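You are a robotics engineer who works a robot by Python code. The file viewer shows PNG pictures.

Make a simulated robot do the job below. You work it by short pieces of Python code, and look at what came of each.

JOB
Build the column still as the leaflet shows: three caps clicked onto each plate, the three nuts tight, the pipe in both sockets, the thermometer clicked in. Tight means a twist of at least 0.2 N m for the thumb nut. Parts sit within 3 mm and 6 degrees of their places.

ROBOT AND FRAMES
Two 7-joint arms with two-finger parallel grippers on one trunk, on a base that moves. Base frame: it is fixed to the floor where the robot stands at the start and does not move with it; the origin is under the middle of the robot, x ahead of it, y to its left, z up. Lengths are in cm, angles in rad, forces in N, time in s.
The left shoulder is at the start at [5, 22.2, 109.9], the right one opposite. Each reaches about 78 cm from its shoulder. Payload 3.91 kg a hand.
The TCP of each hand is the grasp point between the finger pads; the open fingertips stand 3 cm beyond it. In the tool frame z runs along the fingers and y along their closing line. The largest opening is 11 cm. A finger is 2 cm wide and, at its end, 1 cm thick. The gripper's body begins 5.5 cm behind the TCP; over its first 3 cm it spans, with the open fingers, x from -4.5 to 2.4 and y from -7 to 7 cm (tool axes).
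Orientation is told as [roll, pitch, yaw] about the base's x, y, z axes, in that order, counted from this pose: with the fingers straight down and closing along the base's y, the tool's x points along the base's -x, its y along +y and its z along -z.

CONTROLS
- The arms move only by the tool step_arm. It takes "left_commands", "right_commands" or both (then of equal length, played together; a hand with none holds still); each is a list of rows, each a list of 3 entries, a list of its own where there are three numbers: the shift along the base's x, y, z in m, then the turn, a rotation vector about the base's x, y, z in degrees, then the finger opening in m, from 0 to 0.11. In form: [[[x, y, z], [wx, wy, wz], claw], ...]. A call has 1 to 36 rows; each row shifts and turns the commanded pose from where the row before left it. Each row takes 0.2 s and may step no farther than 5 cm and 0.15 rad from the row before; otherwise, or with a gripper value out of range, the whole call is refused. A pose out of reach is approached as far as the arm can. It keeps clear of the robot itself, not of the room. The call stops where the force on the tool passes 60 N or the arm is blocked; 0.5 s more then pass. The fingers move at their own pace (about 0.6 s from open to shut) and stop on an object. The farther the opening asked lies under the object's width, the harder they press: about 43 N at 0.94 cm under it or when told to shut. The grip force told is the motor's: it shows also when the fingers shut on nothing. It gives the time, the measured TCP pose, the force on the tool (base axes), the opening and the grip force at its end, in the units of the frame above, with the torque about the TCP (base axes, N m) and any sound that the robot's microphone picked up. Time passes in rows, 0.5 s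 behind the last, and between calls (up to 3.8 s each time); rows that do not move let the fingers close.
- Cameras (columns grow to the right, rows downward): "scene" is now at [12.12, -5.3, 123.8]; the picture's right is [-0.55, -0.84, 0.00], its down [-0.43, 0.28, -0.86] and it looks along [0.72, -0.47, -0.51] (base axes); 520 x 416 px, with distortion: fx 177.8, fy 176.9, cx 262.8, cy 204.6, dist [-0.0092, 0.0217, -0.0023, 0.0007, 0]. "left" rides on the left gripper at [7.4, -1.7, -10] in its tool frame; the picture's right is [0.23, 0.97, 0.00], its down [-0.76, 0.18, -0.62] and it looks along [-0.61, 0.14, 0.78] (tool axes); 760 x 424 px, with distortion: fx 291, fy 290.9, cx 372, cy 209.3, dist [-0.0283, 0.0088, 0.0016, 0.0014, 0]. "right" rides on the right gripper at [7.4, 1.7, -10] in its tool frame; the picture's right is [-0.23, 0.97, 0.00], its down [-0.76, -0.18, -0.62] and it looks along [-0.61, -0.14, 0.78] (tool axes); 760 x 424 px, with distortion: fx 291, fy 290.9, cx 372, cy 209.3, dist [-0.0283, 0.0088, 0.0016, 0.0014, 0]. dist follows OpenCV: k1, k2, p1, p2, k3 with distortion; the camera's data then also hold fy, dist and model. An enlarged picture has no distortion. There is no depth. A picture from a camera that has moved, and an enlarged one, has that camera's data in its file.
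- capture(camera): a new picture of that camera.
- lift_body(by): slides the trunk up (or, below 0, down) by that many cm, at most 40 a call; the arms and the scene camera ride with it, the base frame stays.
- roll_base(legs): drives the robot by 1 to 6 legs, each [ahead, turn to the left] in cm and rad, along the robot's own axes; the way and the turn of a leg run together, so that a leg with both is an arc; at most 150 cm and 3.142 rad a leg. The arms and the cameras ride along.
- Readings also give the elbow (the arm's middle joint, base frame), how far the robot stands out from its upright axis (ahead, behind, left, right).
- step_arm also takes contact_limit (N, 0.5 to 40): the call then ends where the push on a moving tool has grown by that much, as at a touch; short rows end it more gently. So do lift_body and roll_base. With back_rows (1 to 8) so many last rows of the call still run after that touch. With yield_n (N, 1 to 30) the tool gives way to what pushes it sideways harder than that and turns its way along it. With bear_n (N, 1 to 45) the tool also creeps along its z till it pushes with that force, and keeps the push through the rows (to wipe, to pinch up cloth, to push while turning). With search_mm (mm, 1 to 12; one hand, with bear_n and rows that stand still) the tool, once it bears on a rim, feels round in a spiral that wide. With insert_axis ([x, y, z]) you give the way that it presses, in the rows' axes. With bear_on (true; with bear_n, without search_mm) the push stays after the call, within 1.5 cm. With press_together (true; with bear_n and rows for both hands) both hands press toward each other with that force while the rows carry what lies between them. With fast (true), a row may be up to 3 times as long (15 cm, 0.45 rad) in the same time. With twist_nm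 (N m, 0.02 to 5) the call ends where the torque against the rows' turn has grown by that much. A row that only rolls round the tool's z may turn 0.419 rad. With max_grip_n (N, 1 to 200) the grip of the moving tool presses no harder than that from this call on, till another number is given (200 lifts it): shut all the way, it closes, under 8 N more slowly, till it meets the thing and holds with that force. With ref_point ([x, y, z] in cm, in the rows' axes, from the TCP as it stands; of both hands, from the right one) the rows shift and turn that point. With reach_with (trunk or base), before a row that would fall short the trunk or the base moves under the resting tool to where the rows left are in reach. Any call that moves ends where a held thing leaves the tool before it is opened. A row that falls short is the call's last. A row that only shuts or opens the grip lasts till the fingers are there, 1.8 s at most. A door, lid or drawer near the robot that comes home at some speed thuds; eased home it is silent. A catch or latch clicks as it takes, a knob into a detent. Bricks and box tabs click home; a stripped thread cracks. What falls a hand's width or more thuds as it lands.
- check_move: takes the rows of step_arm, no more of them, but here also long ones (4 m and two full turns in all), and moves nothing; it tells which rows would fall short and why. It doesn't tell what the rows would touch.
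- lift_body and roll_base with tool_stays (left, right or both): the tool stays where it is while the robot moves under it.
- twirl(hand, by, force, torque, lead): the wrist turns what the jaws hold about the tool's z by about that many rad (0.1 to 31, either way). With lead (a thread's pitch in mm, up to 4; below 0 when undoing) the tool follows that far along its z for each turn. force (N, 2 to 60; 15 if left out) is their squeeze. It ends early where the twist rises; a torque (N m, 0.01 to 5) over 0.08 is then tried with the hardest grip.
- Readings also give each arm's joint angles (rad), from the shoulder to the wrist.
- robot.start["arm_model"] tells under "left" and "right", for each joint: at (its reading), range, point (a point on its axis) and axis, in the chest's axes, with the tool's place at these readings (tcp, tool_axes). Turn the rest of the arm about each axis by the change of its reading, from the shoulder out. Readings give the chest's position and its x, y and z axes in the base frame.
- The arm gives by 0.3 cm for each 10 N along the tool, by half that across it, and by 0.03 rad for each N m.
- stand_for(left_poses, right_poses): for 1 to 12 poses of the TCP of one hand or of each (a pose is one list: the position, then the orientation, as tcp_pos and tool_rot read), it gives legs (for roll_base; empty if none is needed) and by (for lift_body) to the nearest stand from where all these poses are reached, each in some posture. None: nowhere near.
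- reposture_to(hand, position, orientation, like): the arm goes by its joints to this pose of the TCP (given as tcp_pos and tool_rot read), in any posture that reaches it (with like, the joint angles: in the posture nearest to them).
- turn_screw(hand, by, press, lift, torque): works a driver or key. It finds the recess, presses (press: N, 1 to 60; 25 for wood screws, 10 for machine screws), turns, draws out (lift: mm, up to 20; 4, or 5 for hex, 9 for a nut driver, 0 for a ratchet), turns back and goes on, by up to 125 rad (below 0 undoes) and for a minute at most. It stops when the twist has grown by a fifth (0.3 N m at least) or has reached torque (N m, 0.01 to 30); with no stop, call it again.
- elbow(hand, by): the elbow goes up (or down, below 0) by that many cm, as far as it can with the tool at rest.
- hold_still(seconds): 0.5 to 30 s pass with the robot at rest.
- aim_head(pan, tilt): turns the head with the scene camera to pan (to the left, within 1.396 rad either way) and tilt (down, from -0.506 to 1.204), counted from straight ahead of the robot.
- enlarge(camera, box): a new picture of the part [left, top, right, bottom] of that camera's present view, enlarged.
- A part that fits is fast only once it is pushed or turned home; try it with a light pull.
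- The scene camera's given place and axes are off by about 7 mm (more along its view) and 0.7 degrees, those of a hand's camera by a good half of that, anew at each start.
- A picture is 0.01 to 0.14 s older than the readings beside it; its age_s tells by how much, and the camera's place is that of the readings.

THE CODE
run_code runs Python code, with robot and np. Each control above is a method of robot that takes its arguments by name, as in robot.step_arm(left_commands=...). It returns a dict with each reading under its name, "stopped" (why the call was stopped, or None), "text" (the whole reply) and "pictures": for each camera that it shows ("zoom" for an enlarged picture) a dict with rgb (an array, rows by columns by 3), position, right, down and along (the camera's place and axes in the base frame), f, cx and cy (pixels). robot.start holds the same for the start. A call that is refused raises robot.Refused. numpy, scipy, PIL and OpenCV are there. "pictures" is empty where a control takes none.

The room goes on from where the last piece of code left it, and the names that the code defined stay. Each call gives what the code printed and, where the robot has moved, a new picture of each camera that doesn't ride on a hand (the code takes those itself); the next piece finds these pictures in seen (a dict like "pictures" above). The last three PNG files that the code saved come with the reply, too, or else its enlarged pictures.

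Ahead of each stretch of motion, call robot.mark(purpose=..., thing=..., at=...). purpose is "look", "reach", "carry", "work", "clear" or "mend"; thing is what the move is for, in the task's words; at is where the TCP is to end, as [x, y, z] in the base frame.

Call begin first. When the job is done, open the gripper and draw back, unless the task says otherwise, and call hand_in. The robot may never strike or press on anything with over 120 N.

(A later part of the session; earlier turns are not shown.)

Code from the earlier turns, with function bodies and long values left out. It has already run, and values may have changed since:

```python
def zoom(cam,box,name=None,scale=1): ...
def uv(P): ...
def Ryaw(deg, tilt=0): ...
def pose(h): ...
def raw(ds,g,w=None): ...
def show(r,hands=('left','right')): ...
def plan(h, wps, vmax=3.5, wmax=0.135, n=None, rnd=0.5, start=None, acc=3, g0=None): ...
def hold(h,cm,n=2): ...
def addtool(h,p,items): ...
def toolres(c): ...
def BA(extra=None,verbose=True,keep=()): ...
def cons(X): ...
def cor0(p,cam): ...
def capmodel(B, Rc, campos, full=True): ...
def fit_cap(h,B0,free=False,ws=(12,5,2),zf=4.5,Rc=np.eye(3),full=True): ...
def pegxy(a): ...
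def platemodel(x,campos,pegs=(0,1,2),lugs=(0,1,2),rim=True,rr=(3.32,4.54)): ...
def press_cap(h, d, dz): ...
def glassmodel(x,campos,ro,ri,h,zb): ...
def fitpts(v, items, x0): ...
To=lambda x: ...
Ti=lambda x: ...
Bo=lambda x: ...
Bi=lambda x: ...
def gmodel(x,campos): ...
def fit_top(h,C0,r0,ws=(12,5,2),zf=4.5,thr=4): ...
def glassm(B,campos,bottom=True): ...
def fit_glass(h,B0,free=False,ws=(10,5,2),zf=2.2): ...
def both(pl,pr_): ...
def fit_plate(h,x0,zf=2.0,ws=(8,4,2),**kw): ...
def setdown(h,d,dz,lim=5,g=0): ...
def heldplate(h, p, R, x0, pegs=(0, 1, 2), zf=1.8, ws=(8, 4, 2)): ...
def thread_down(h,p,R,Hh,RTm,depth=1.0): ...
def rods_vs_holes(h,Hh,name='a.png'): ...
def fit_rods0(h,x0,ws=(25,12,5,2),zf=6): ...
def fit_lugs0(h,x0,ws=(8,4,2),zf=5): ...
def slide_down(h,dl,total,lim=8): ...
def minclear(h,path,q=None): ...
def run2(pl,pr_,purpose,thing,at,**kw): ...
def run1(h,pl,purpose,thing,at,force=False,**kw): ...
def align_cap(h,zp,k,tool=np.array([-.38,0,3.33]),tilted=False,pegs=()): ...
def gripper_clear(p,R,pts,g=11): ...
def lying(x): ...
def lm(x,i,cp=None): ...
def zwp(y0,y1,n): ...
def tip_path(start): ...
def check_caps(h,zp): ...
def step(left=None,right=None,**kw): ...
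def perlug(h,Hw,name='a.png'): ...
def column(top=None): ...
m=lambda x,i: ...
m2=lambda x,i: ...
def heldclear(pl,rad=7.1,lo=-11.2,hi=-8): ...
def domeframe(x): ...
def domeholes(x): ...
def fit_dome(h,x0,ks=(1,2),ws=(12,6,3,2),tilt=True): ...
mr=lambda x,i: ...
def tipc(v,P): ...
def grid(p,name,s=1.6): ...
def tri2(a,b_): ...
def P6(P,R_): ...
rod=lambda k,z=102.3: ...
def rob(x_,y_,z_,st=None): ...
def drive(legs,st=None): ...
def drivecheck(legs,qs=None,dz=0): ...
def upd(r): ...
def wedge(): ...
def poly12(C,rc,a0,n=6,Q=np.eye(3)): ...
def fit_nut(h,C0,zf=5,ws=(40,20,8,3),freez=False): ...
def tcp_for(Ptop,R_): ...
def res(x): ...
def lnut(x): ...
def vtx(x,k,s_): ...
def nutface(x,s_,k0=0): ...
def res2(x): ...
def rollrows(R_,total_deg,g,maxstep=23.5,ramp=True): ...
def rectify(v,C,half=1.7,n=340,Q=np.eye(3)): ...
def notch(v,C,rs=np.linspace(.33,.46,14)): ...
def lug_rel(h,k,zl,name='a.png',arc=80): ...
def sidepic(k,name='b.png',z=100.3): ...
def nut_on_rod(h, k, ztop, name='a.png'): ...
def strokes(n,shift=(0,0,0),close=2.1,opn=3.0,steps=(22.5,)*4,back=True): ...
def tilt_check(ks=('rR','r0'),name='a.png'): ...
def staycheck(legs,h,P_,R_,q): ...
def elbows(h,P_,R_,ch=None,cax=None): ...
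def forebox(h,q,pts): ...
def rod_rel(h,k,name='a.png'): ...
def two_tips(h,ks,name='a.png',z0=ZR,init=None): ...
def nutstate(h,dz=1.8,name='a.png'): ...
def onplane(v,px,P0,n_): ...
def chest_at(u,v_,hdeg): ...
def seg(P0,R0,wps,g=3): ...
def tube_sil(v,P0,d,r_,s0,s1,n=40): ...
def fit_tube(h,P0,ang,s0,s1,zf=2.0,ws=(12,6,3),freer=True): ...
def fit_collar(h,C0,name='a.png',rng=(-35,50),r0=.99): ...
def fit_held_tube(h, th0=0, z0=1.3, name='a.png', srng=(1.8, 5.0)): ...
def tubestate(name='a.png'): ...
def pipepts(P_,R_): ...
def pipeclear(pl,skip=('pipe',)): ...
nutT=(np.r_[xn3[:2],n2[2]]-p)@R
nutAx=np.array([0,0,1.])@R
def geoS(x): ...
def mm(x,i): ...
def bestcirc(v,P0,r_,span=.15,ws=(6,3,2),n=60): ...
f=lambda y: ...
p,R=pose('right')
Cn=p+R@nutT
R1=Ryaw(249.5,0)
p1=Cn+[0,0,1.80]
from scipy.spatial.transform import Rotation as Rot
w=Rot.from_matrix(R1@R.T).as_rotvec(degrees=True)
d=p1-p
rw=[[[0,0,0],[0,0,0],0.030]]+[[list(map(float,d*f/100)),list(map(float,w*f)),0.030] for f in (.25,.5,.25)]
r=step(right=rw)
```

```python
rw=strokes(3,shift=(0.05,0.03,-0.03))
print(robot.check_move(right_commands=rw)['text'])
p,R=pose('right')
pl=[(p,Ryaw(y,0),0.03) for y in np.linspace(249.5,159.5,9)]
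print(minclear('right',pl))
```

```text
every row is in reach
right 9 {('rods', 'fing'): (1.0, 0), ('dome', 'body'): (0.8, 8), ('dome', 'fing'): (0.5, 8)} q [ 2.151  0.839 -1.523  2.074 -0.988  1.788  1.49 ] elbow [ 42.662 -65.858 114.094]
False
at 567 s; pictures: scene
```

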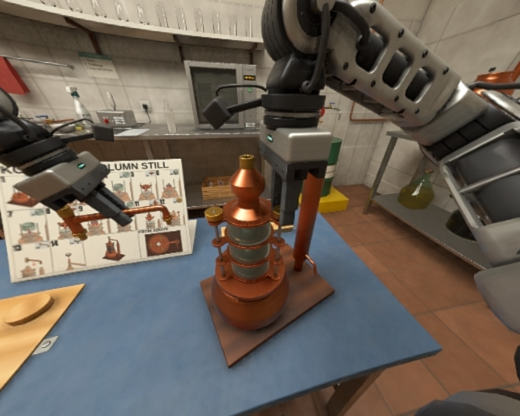

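```python
robot.mark(purpose='work',thing='third thumb nut',at=[56.1,-41.35,102.3])
r=step(right=rw,twist_nm=0.12); show(r,('right',)); print(pose('right')[0])
dd=nutstate('right',1.8); sidepic('rR')
```

```text
right tcp [56.13, -41.23, 102.44] rot [  -0.23   -0.06 -110.29] F [-0.3, 0.7, 0.6] T [0.01, -0.03, 0.03] gap 3.0 gf 0.0 
   q [2.046, 0.826, -1.403, 2.063, -1.019, 1.852, -0.051] elbow [44.13, -65.85, 112.56]
['time_s: 575.5'] chest z 102.21
[ 56.076 -41.226 102.483]
nut-tcp [ 0.006 -0.077 -1.8  ] tool [-0.067  0.039  1.8  ] r 1.321 ang 14.0 0.34 cam dir 57.0 tan 0.61
at 576 s; pictures: scene, a.png, b.png
```

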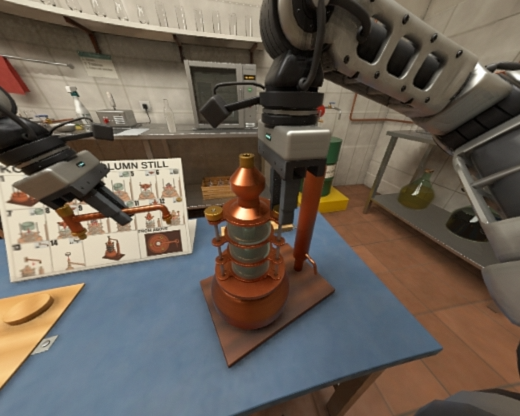

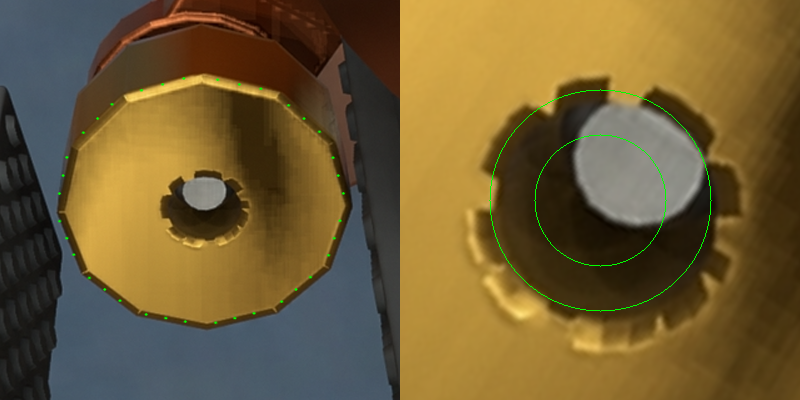

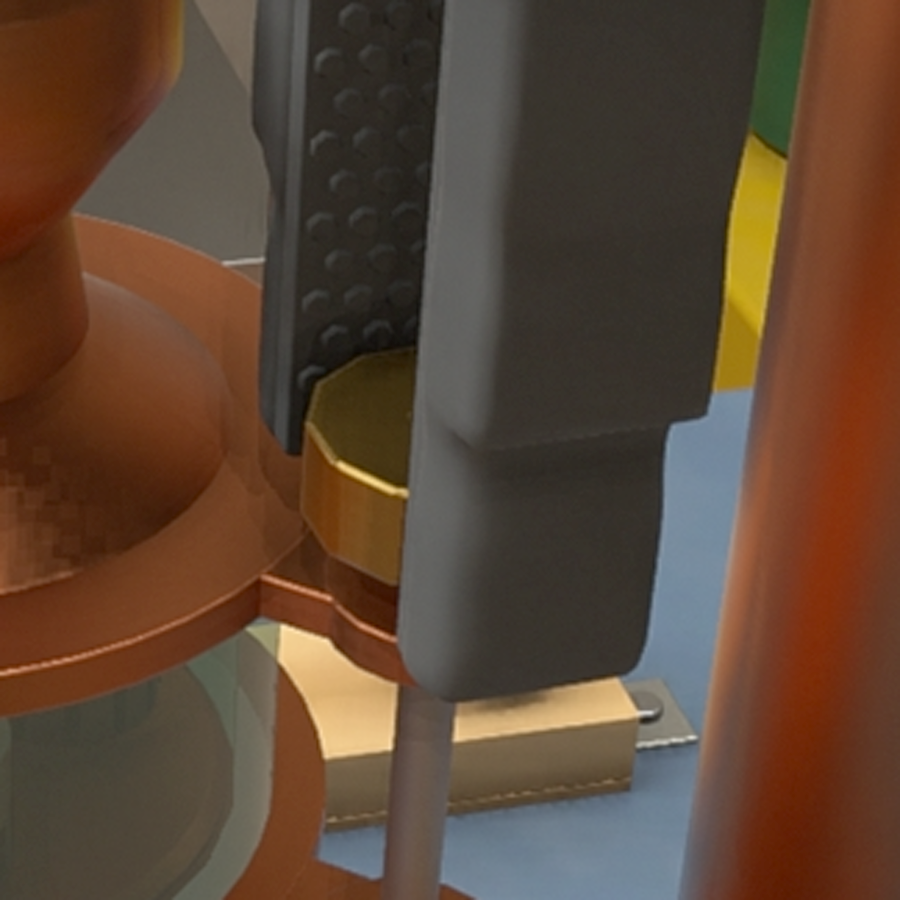

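```python
for i in range(2):
    r=step(right=strokes(3,shift=(0,-0.03 if i==0 else 0,-0.085)),twist_nm=0.12); show(r,('right',)); print(pose('right')[0])
    dd=nutstate('right',1.8)
    if r['stopped']: break
sidepic('rR')
```

```text
right tcp [56.19, -41.22, 102.25] rot [  -0.17    0.   -110.29] F [0.0, -0.6, -0.5] T [0.01, 0.05, 0.02] gap 2.99 gf 0.0 
   q [2.044, 0.829, -1.408, 2.068, -1.025, 1.847, -0.052] elbow [43.64, -65.73, 112.44]
['time_s: 584.1'] chest z 102.36
[ 56.136 -41.386 102.348]
nut-tcp [-0.039 -0.017 -1.8  ] tool [-0.029 -0.026  1.8  ] r 1.326 ang 3.2 0.39 cam dir 57.0 tan 0.61
right tcp [56.2, -41.24, 102.22] rot [  -0.11   -0.06 -110.07] F [0.2, 0.3, 0.3] T [-0.02, 0.02, 0.01] gap 2.99 gf 0.1 
   q [2.032, 0.831, -1.396, 2.072, -1.031, 1.852, -0.052] elbow [43.97, -66.06, 112.42]
['time_s: 592.6'] chest z 102.41
[ 56.169 -41.403 102.27 ]
nut-tcp [-0.046  0.007 -1.8  ] tool [-0.005 -0.043  1.8  ] r 1.323 ang 2.3 0.41 cam dir 57.0 tan 0.61
at 593 s; pictures: scene, a.png, b.png
```

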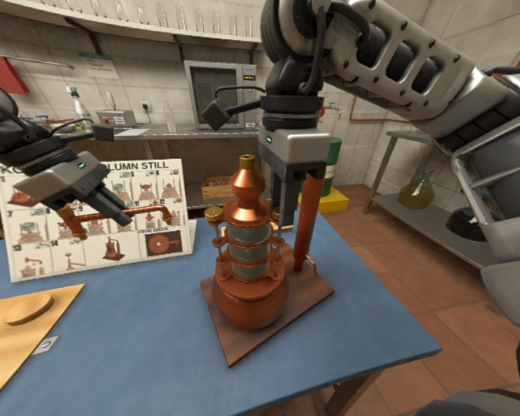

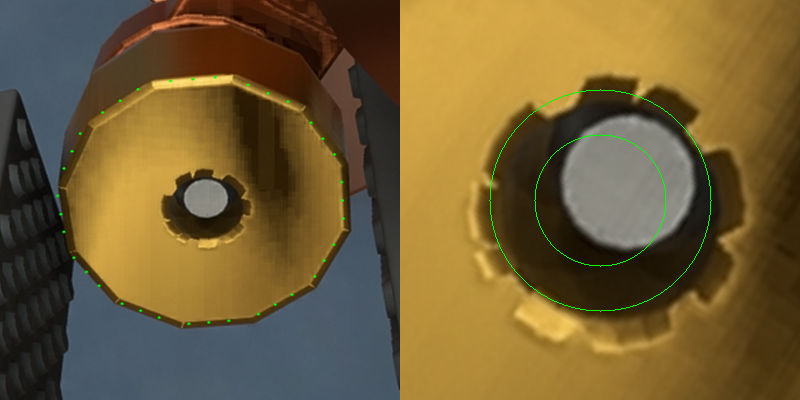

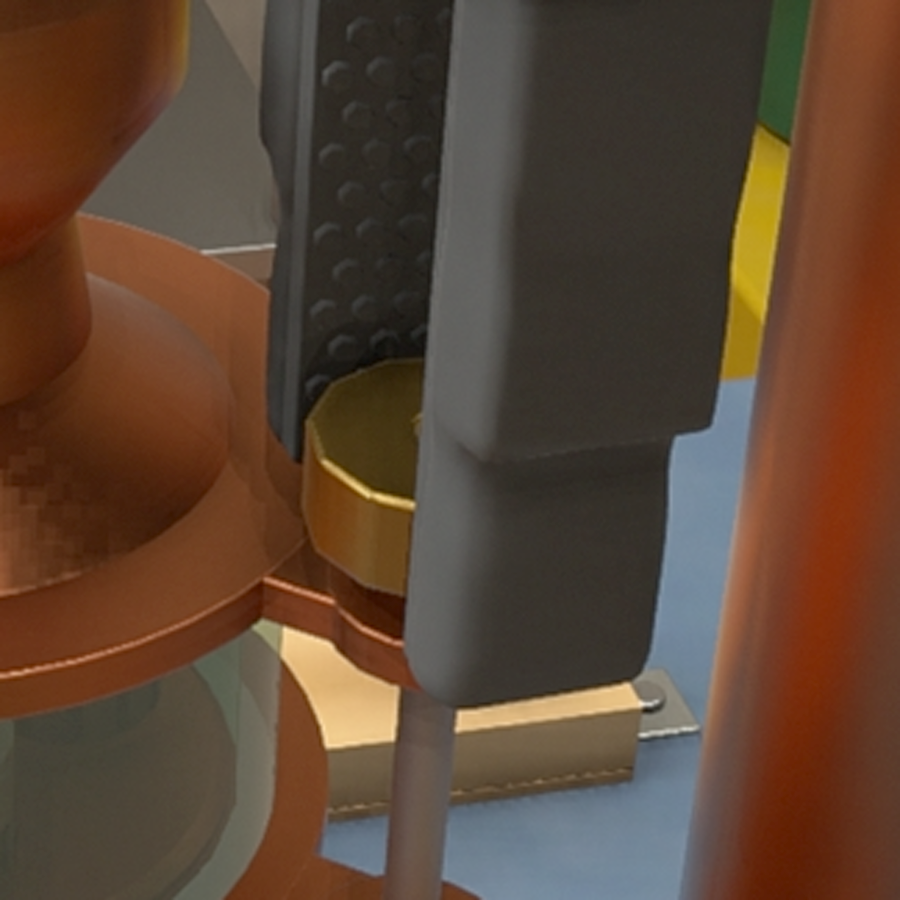

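```python
r=step(right=strokes(3,shift=(0,0,-0.07),steps=(15,)*6)[:36] if False else strokes(3,shift=(0,0,-0.07)),twist_nm=0.12); show(r,('right',)); print(pose('right')[0])
dd=nutstate('right',1.8); sidepic('rR')
```

```text
right tcp [56.17, -41.42, 102.1] rot [   0.06    0.   -110.24] F [0.1, -0.9, 0.6] T [-0.03, 0.01, -0.02] gap 3.07 gf 0.1 
   q [2.026, 0.833, -1.398, 2.08, -1.037, 1.845, -0.045] elbow [43.9, -65.8, 112.36]
['time_s: 601.0'] chest z 102.38
[ 56.316 -41.409 102.113]
nut-tcp [-0.067 -0.064 -1.8  ] tool [-0.085 -0.042  1.8  ] r 1.339 ang 9.5 0.39 cam dir 57.0 tan 0.61
at 601 s; pictures: scene, a.png, b.png
```

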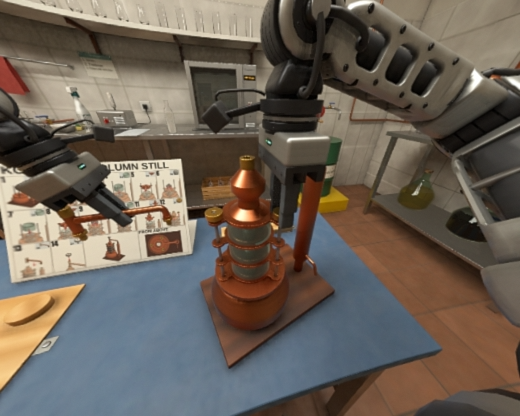

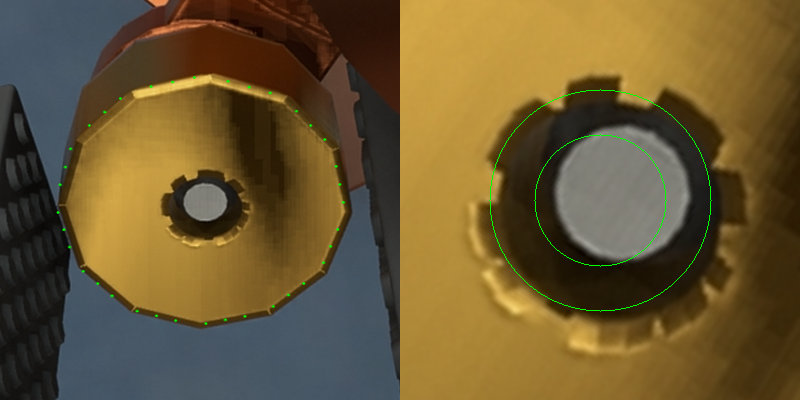

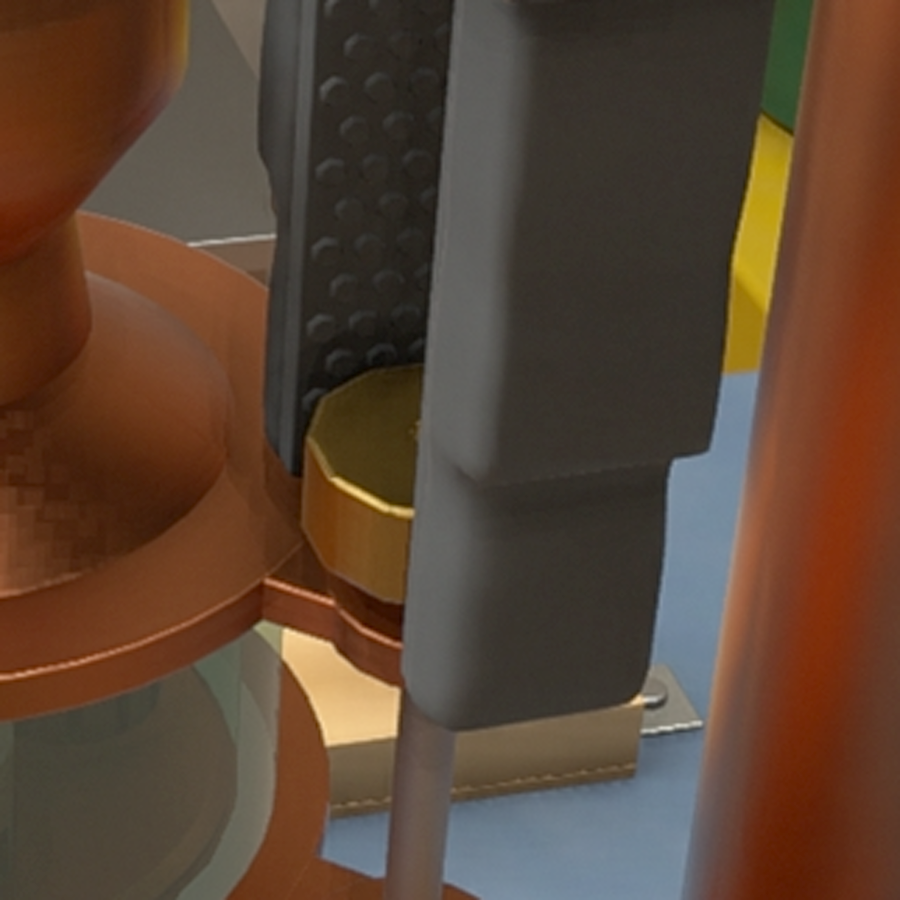

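```python
def yawof(h):
    p,R=pose(h); return np.degrees(np.arctan2(-R[1,0],-R[0,0]))%360
print(yawof('right'))
rw=raw([(-0.05,-0.04,0)],3.0)+[[[0,0,0],[0,0,0],0.015]]+[[[0,0,0],[0,0,-7.5],0.015]]*12
r=step(right=rw,twist_nm=0.15); show(r,('right',)); print(pose('right')[0],yawof('right'))
dd=nutstate('right',1.8); sidepic('rR')
```

```text
249.6694101999392
right tcp [56.12, -41.42, 102.06] rot [ -0.06   0.06 159.45] F [0.6, 2.2, 1.1] T [-0.06, 0.02, 0.02] gap 2.47 gf 43.1 
   q [2.231, 0.841, -1.632, 2.082, -0.976, 1.726, 1.456] elbow [41.81, -65.59, 115.58]
['time_s: 604.4'] chest z 102.35
[ 56.09  -41.293 102.145] 159.36210481565314
nut-tcp [-0.047  0.065 -1.8  ] tool [-0.065 -0.045  1.8  ] r 1.326 ang 8.1 0.33 cam dir -34.0 tan 0.61
at 604 s; pictures: scene, a.png, b.png
```

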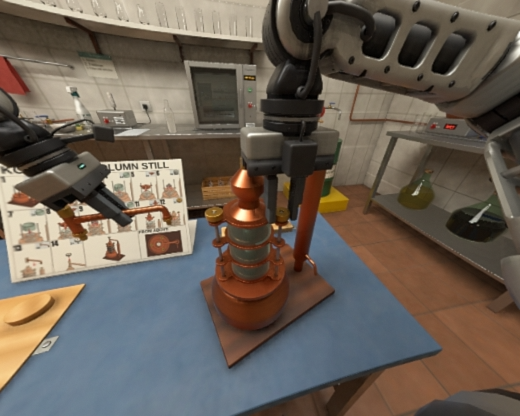

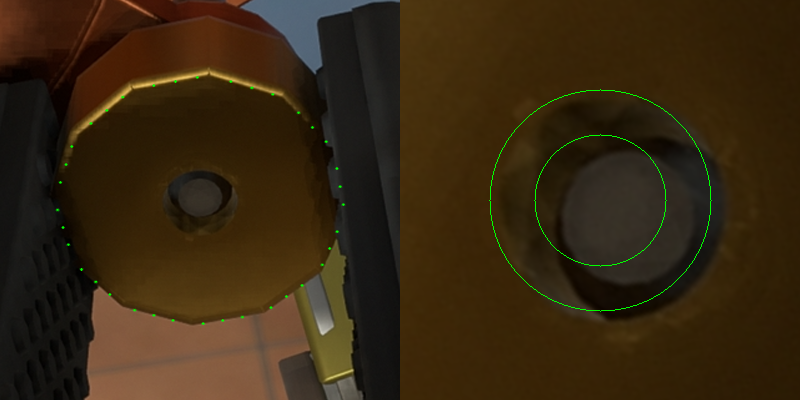

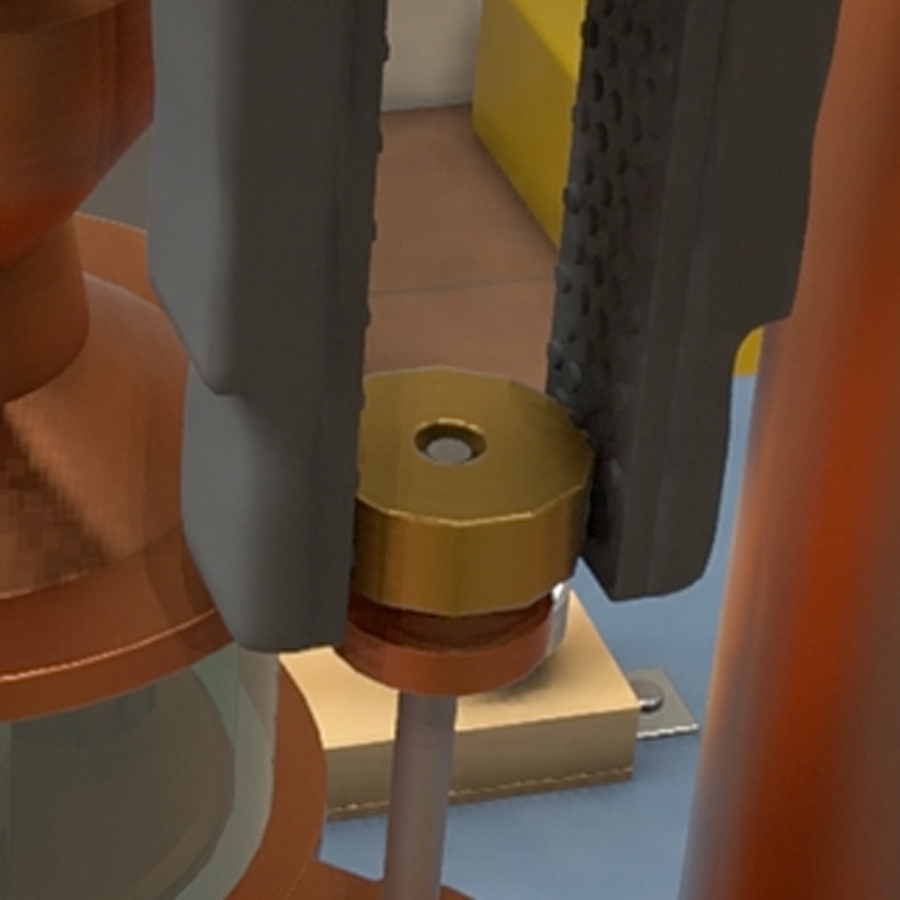

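```python
p,R=pose('right')
print(minclear('right',[(p,Ryaw(y,0),0.03) for y in (249.5,253.5,255.5)]))
def tstroke(back,fwd,tw,stepdeg=7.5,shift=(0,0,0),close=1.5):
    rw=[[[0,0,0],[0,0,0],0.030]]
    nb=int(np.ceil(back/23.9))
    rw+=[[[0,0,0],[0,0,back/nb],0.030]]*nb
    if np.any(shift): rw+=raw([shift],3.0)
    nf=int(np.ceil(fwd/stepdeg))
    rw+=[[[0,0,0],[0,0,0],close/100]]+[[[0,0,0],[0,0,-fwd/nf],close/100]]*nf
    r=step(right=rw,twist_nm=tw); show(r,('right',)); print(pose('right')[0],yawof('right'))
    return r
r=tstroke(94,90,0.15)
dd=nutstate('right',1.8); sidepic('rR')
```

```text
right 3 {('rods', 'fing'): (1.1, 2), ('dome', 'body'): (0.4, 2), ('dome', 'fing'): (0.3, 2)} q [ 2.017  0.832 -1.377  2.077 -1.034  1.859 -0.14 ] elbow [ 44.027 -65.868 111.976]
False
right tcp [56.12, -41.32, 102.09] rot [  0.06  -0.06 163.81] F [-0.3, 1.4, 0.2] T [0.01, -0.06, 0.03] gap 2.4 gf 40.0 
   q [2.215, 0.84, -1.609, 2.077, -0.977, 1.742, 1.386] elbow [42.02, -65.68, 115.04]
['time_s: 609.2'] chest z 102.34
[ 56.072 -41.367 102.198] 163.82303677319695
nut-tcp [ 0.006  0.035 -1.8  ] tool [-0.002 -0.035  1.8  ] r 1.316 ang 6.9 0.31 cam dir -29.0 tan 0.61
at 609 s; pictures: scene, a.png, b.png
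```

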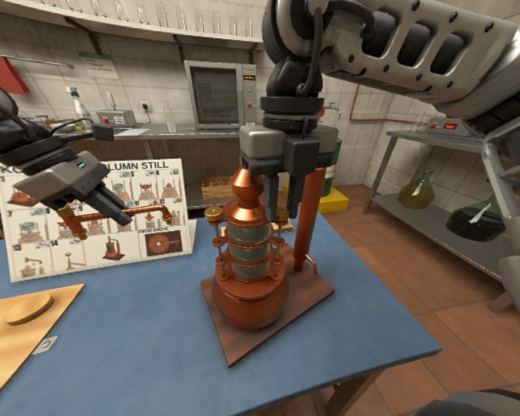

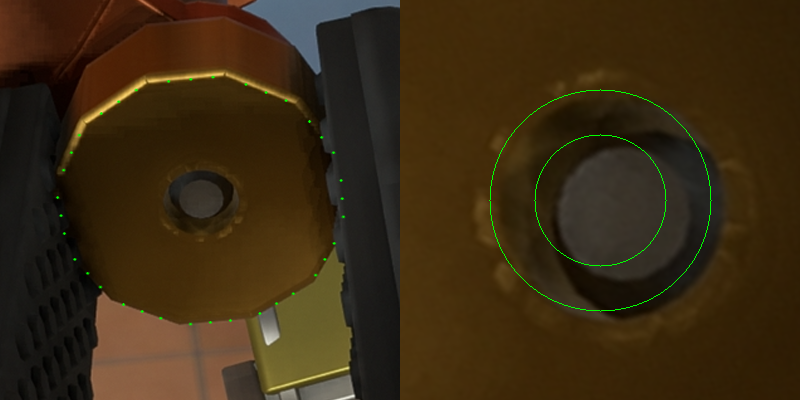

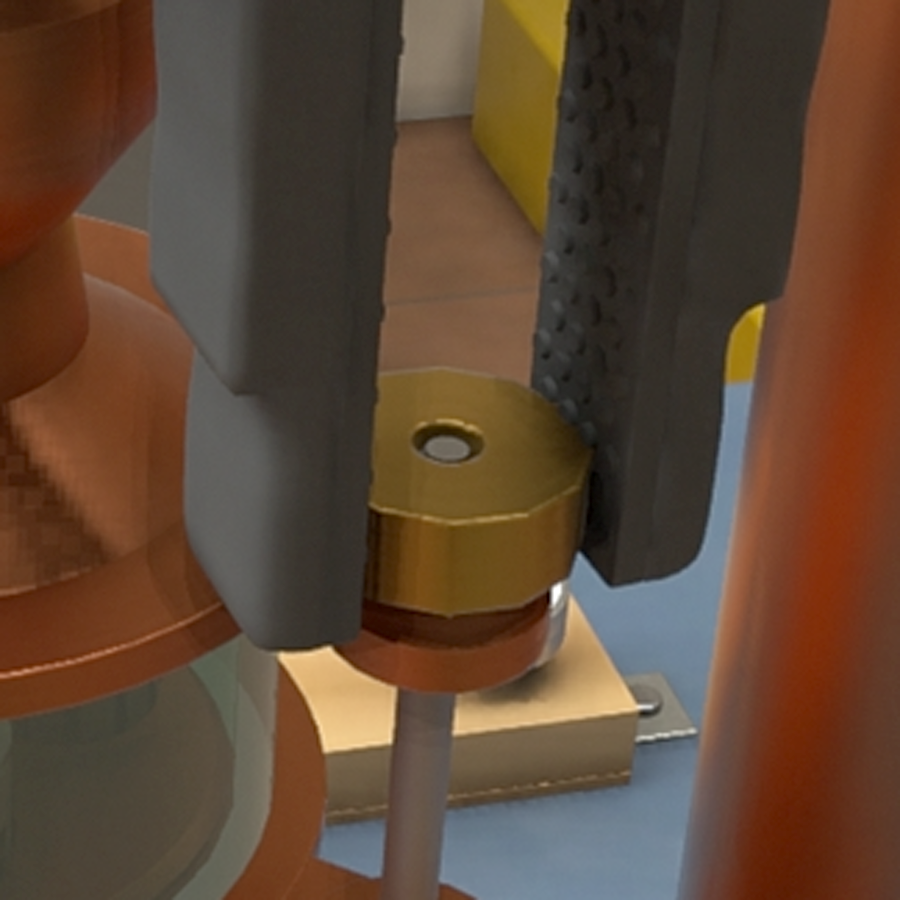

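```python
r=tstroke(89,90,0.15,shift=(0,0,-0.05))
dd=nutstate('right',1.8); sidepic('rR')
```

```text
right tcp [56.07, -41.31, 101.94] rot [  0.06   0.29 162.72] F [1.9, 3.0, 1.2] T [0.01, -0.02, 0.04] gap 2.4 gf 38.9 
   q [2.213, 0.843, -1.613, 2.08, -0.983, 1.737, 1.401] elbow [41.63, -65.9, 114.94]
['time_s: 614.1'] chest z 102.6
[ 56.167 -41.314 102.083] 162.7556838626403
nut-tcp [-0.103  0.077 -1.8  ] tool [-0.126 -0.042  1.8  ] r 1.321 ang 6.9 0.31 cam dir -30.0 tan 0.61
at 614 s; pictures: scene, a.png, b.png
```

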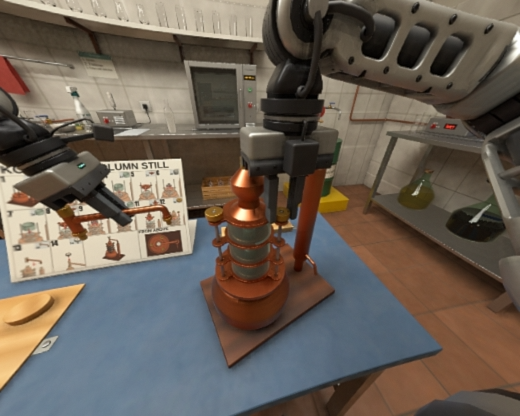

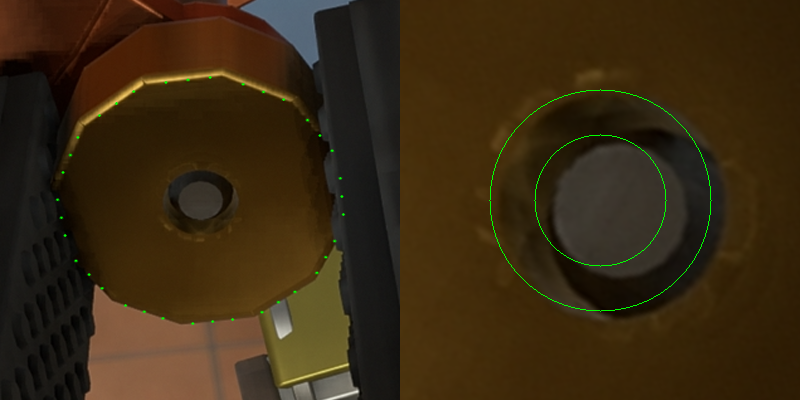

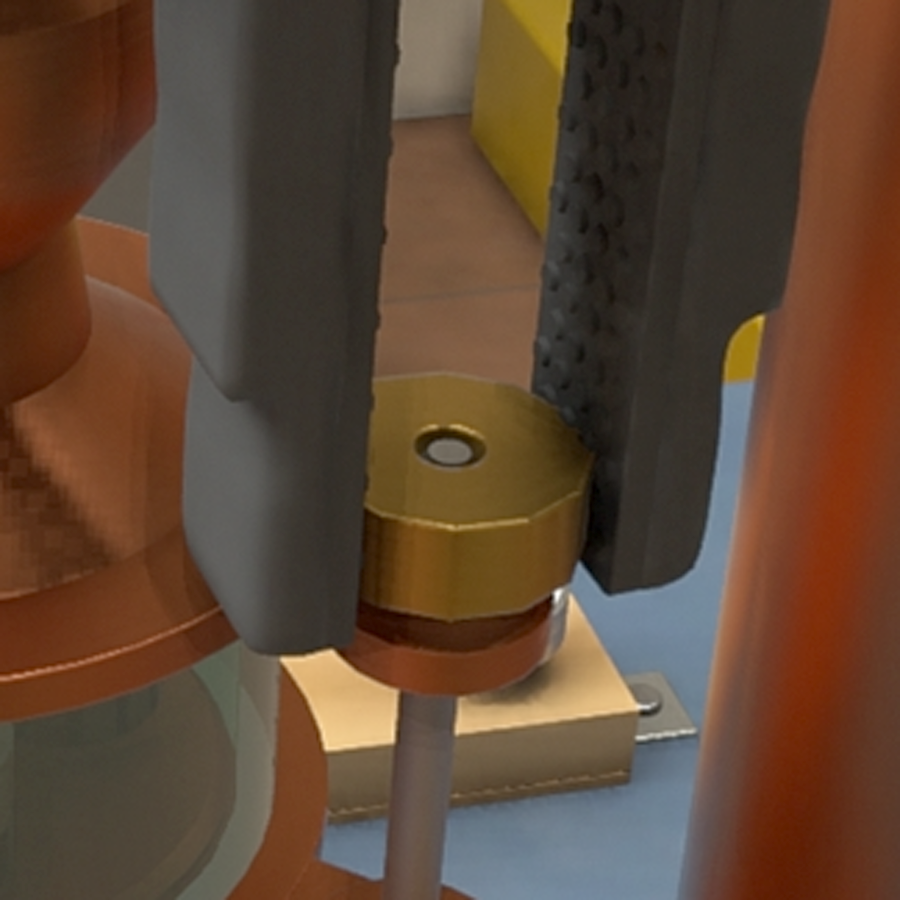

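```python
tilt_check(('rR','r0'),'c.png')
r=tstroke(90,90,0.15,shift=(-0.04,0.02,0))
dd=nutstate('right',1.8); sidepic('rR')
```

```text
rR dome above nominal -0.065 [-0.01   0.004]
r0 dome above nominal 0.002 [-0.013 -0.041]
right tcp [56.04, -41.29, 101.98] rot [  0.11   0.17 162.72] F [4.7, 1.2, -0.3] T [-0.04, 0.03, -0.01] gap 2.4 gf 39.1 
   q [2.215, 0.841, -1.613, 2.08, -0.981, 1.738, 1.403] elbow [41.8, -65.55, 115.2]
['time_s: 619.0'] chest z 102.63
[ 56.034 -41.435 102.019] 162.81072155182875
nut-tcp [-0.04   0.044 -1.8  ] tool [-0.055 -0.034  1.8  ] r 1.316 ang 6.8 0.21 cam dir -30.0 tan 0.61
at 619 s; pictures: scene, c.png, a.png, b.png
```

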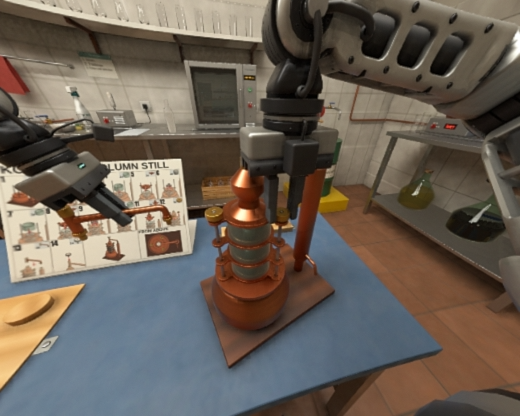

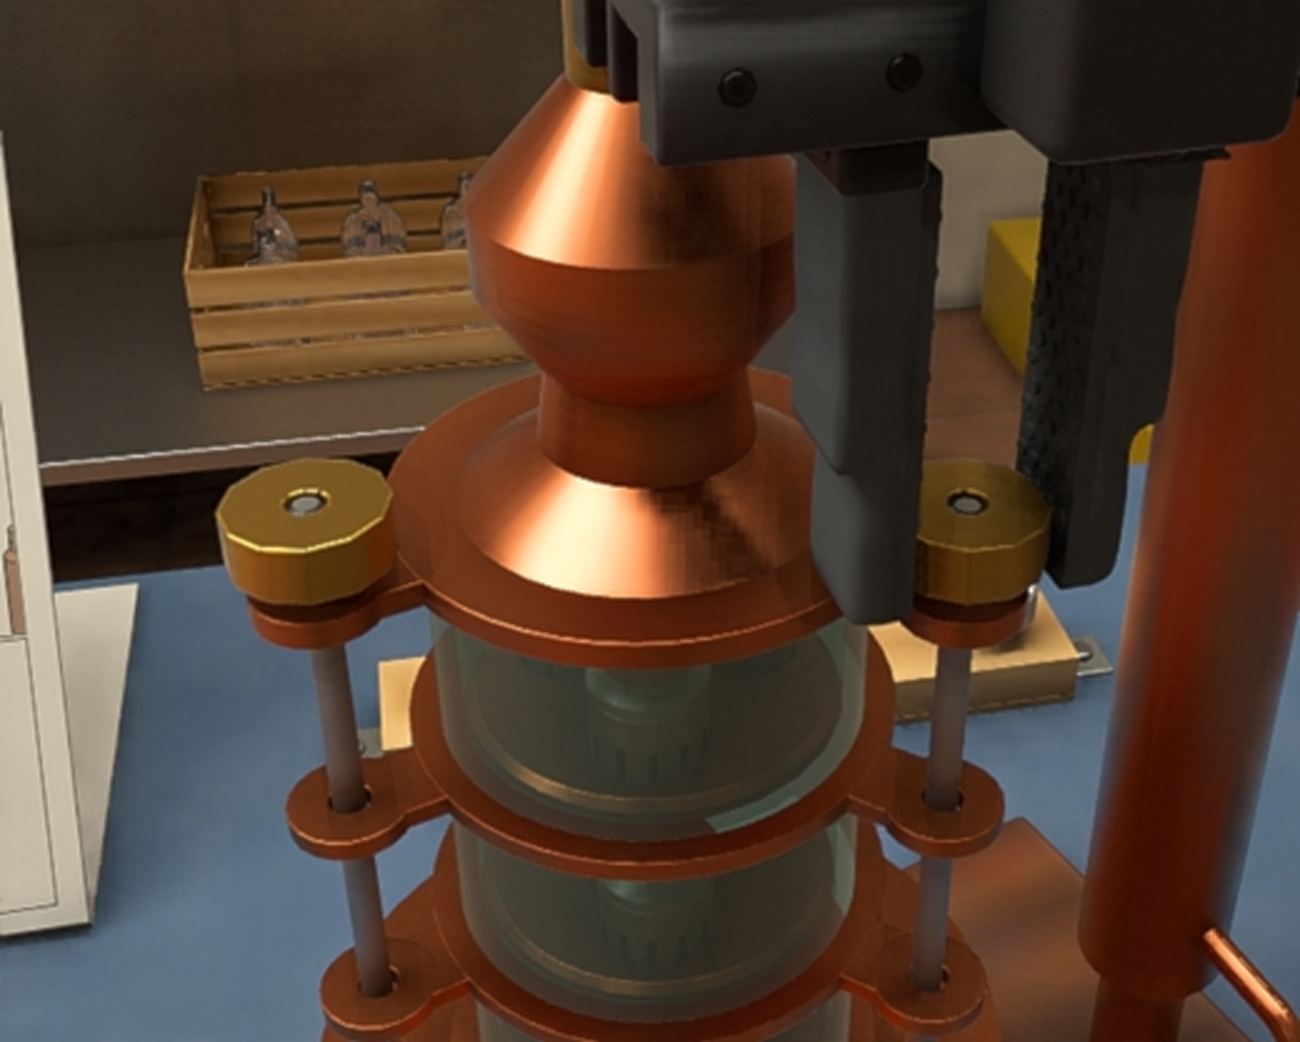

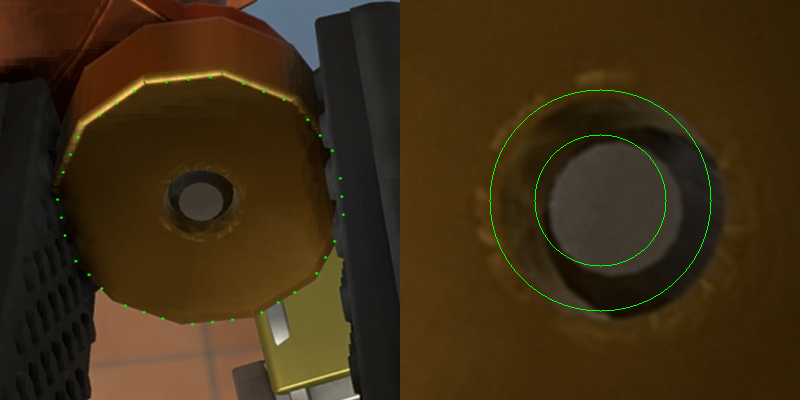

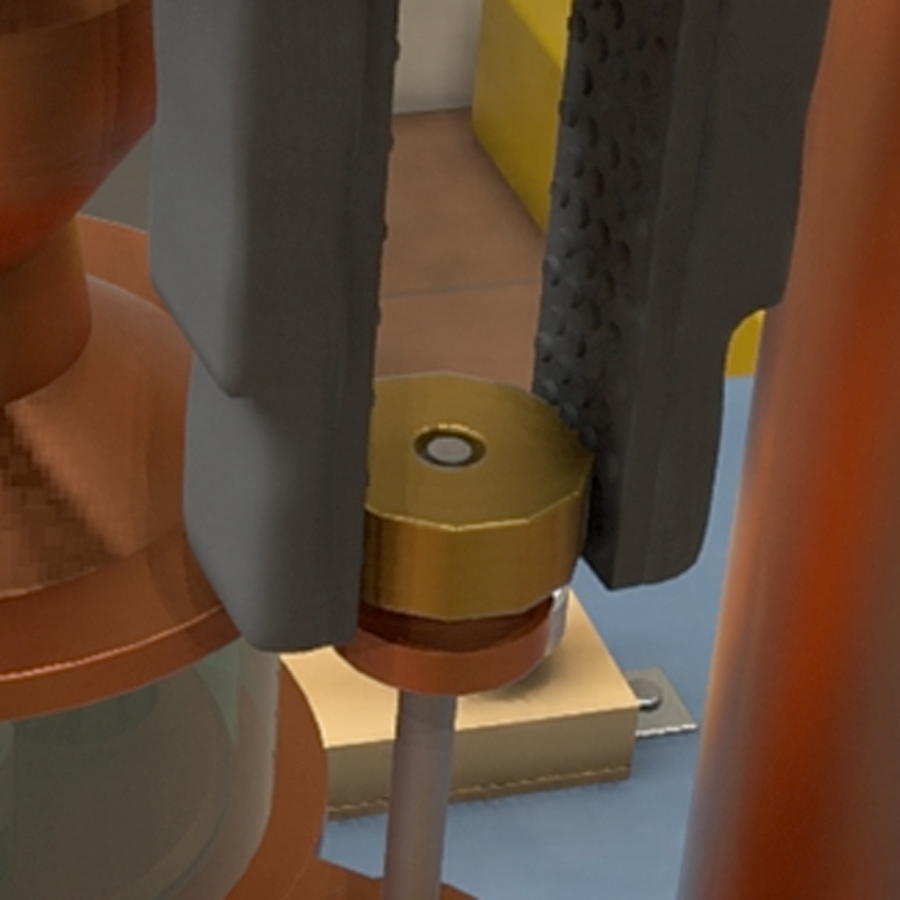

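```python
r=tstroke(90,90,0.15,shift=(0.03,0.0,0))
dd=nutstate('right',1.8); sidepic('rR'); tilt_check(('rR','r0'),'c.png')
```

```text
right tcp [56.14, -41.36, 102.03] rot [  0.     0.11 162.61] F [-0.5, -0.7, 0.3] T [-0.02, -0.03, 0.09] gap 2.4 gf 38.4 
   q [2.262, 0.84, -1.669, 2.079, -0.963, 1.71, 1.388] elbow [41.48, -65.68, 115.73]
['time_s: 624.4'] chest z 102.57
[ 56.177 -41.422 102.155] 162.50361235469137
nut-tcp [-0.001  0.035 -1.8  ] tool [-0.012 -0.032  1.8  ] r 1.315 ang 6.0 0.32 cam dir -30.0 tan 0.61
rR dome above nominal -0.061 [-0.008 -0.005]
r0 dome above nominal -0.015 [ 0.003 -0.033]
at 624 s; pictures: scene, a.png, b.png, c.png
```

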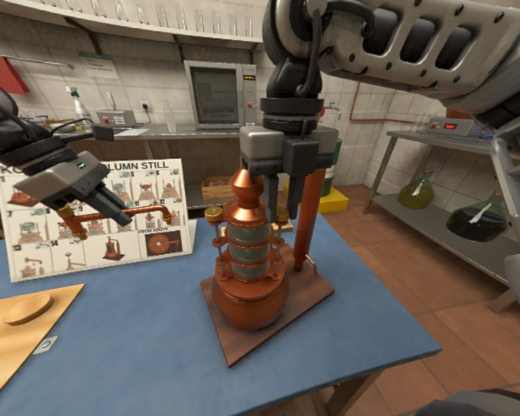

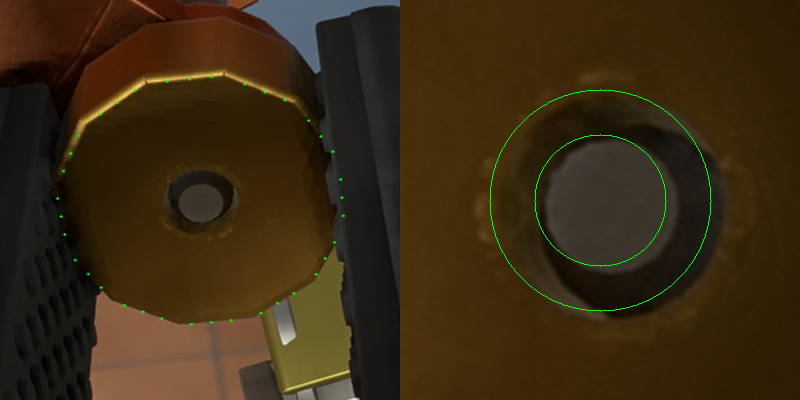

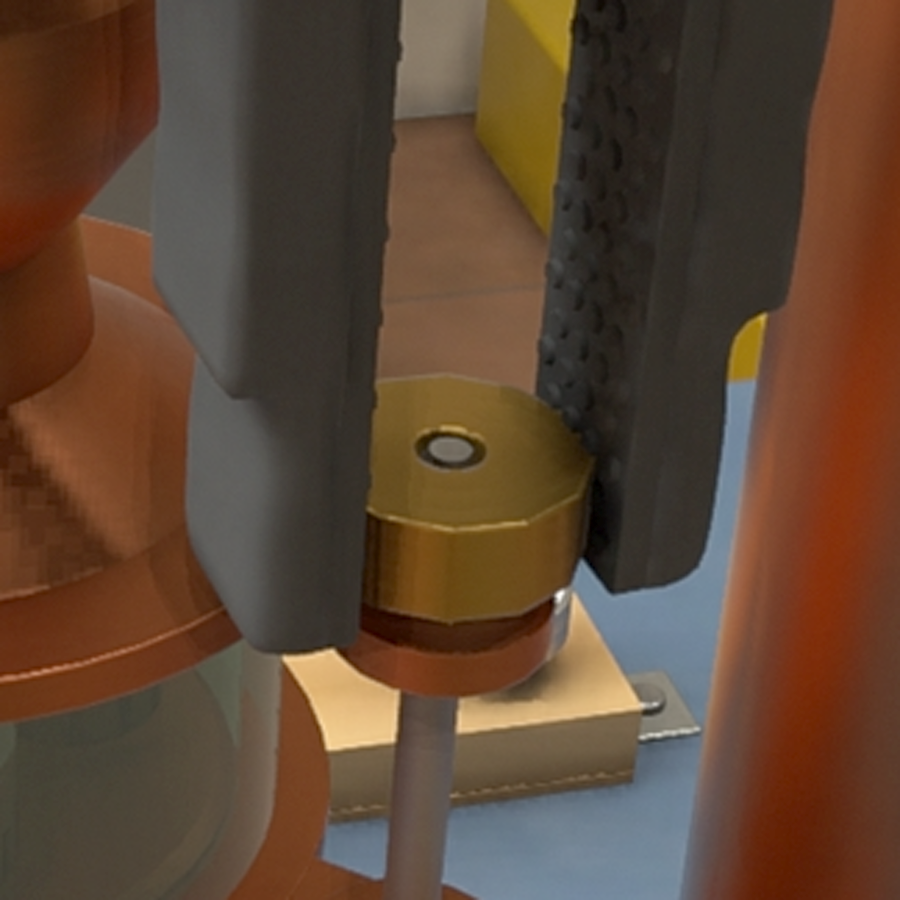

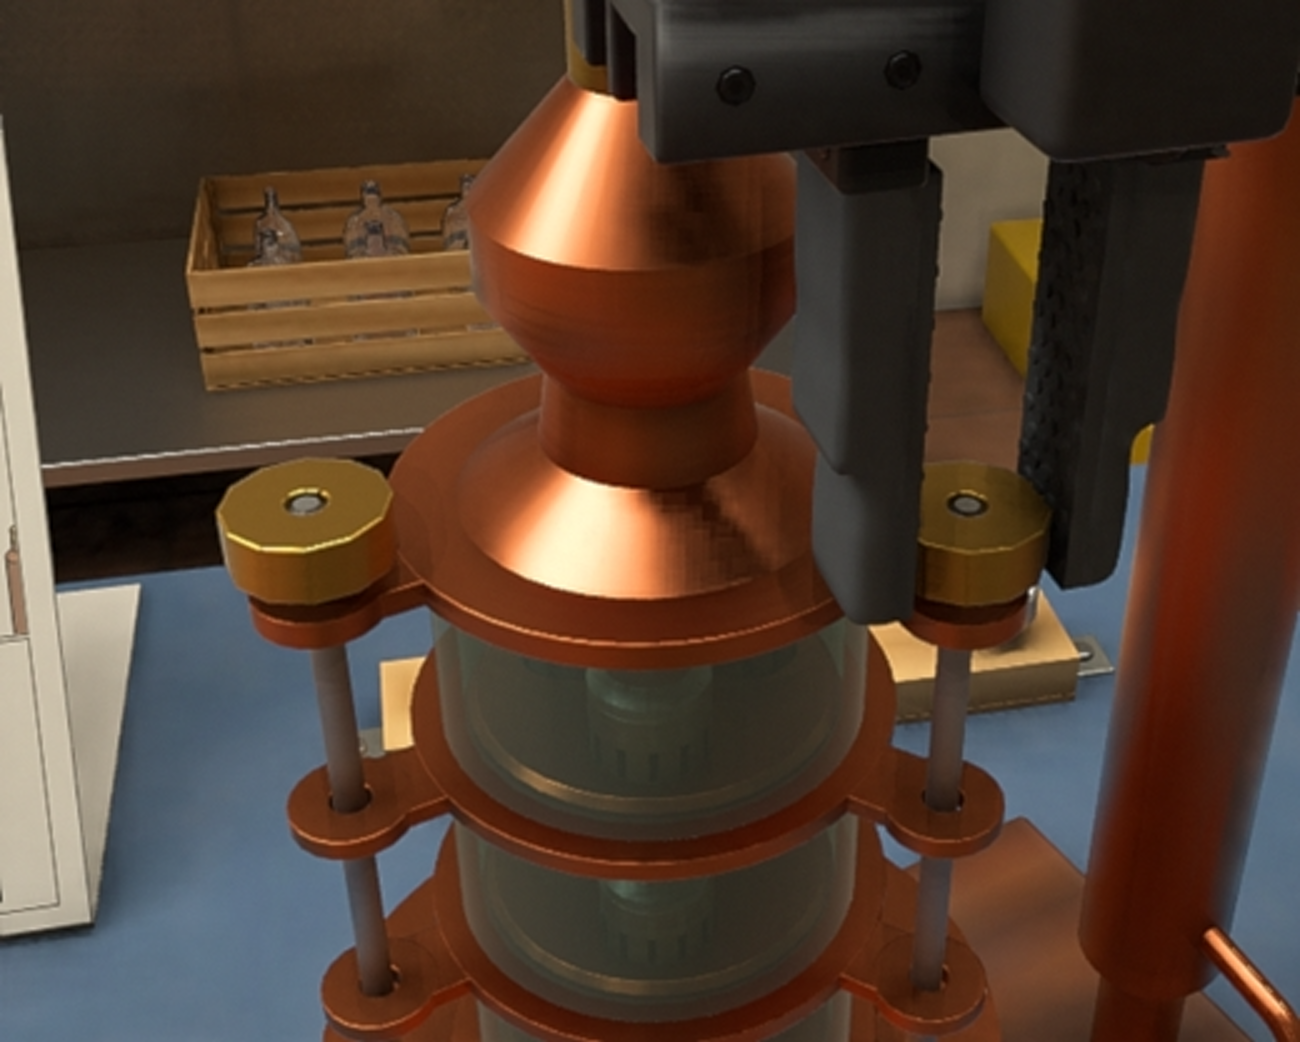

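```python
r=tstroke(90,90,0.30,stepdeg=3.75,close=0)
dd=nutstate('right',1.8); sidepic('rR'); tilt_check(('rR','r0'),'c.png')
```

```text
right tcp [56.12, -41.34, 102.01] rot [  0.11   0.11 162.83] F [1.9, -1.7, 0.0] T [0.02, -0.02, 0.1] gap 2.41 gf 43.5 
   q [2.271, 0.836, -1.681, 2.079, -0.963, 1.703, 1.381] elbow [41.39, -65.67, 115.75]
['time_s: 631.6'] chest z 102.43
[ 56.183 -41.343 102.117] 162.83749641820194
nut-tcp [-0.071  0.052 -1.8  ] tool [-0.088 -0.034  1.8  ] r 1.312 ang 6.0 0.34 cam dir -30.0 tan 0.61
rR dome above nominal -0.089 [0.011 0.006]
r0 dome above nominal -0.011 [ 0.01  -0.053]
at 632 s; pictures: scene, a.png, b.png, c.png
```

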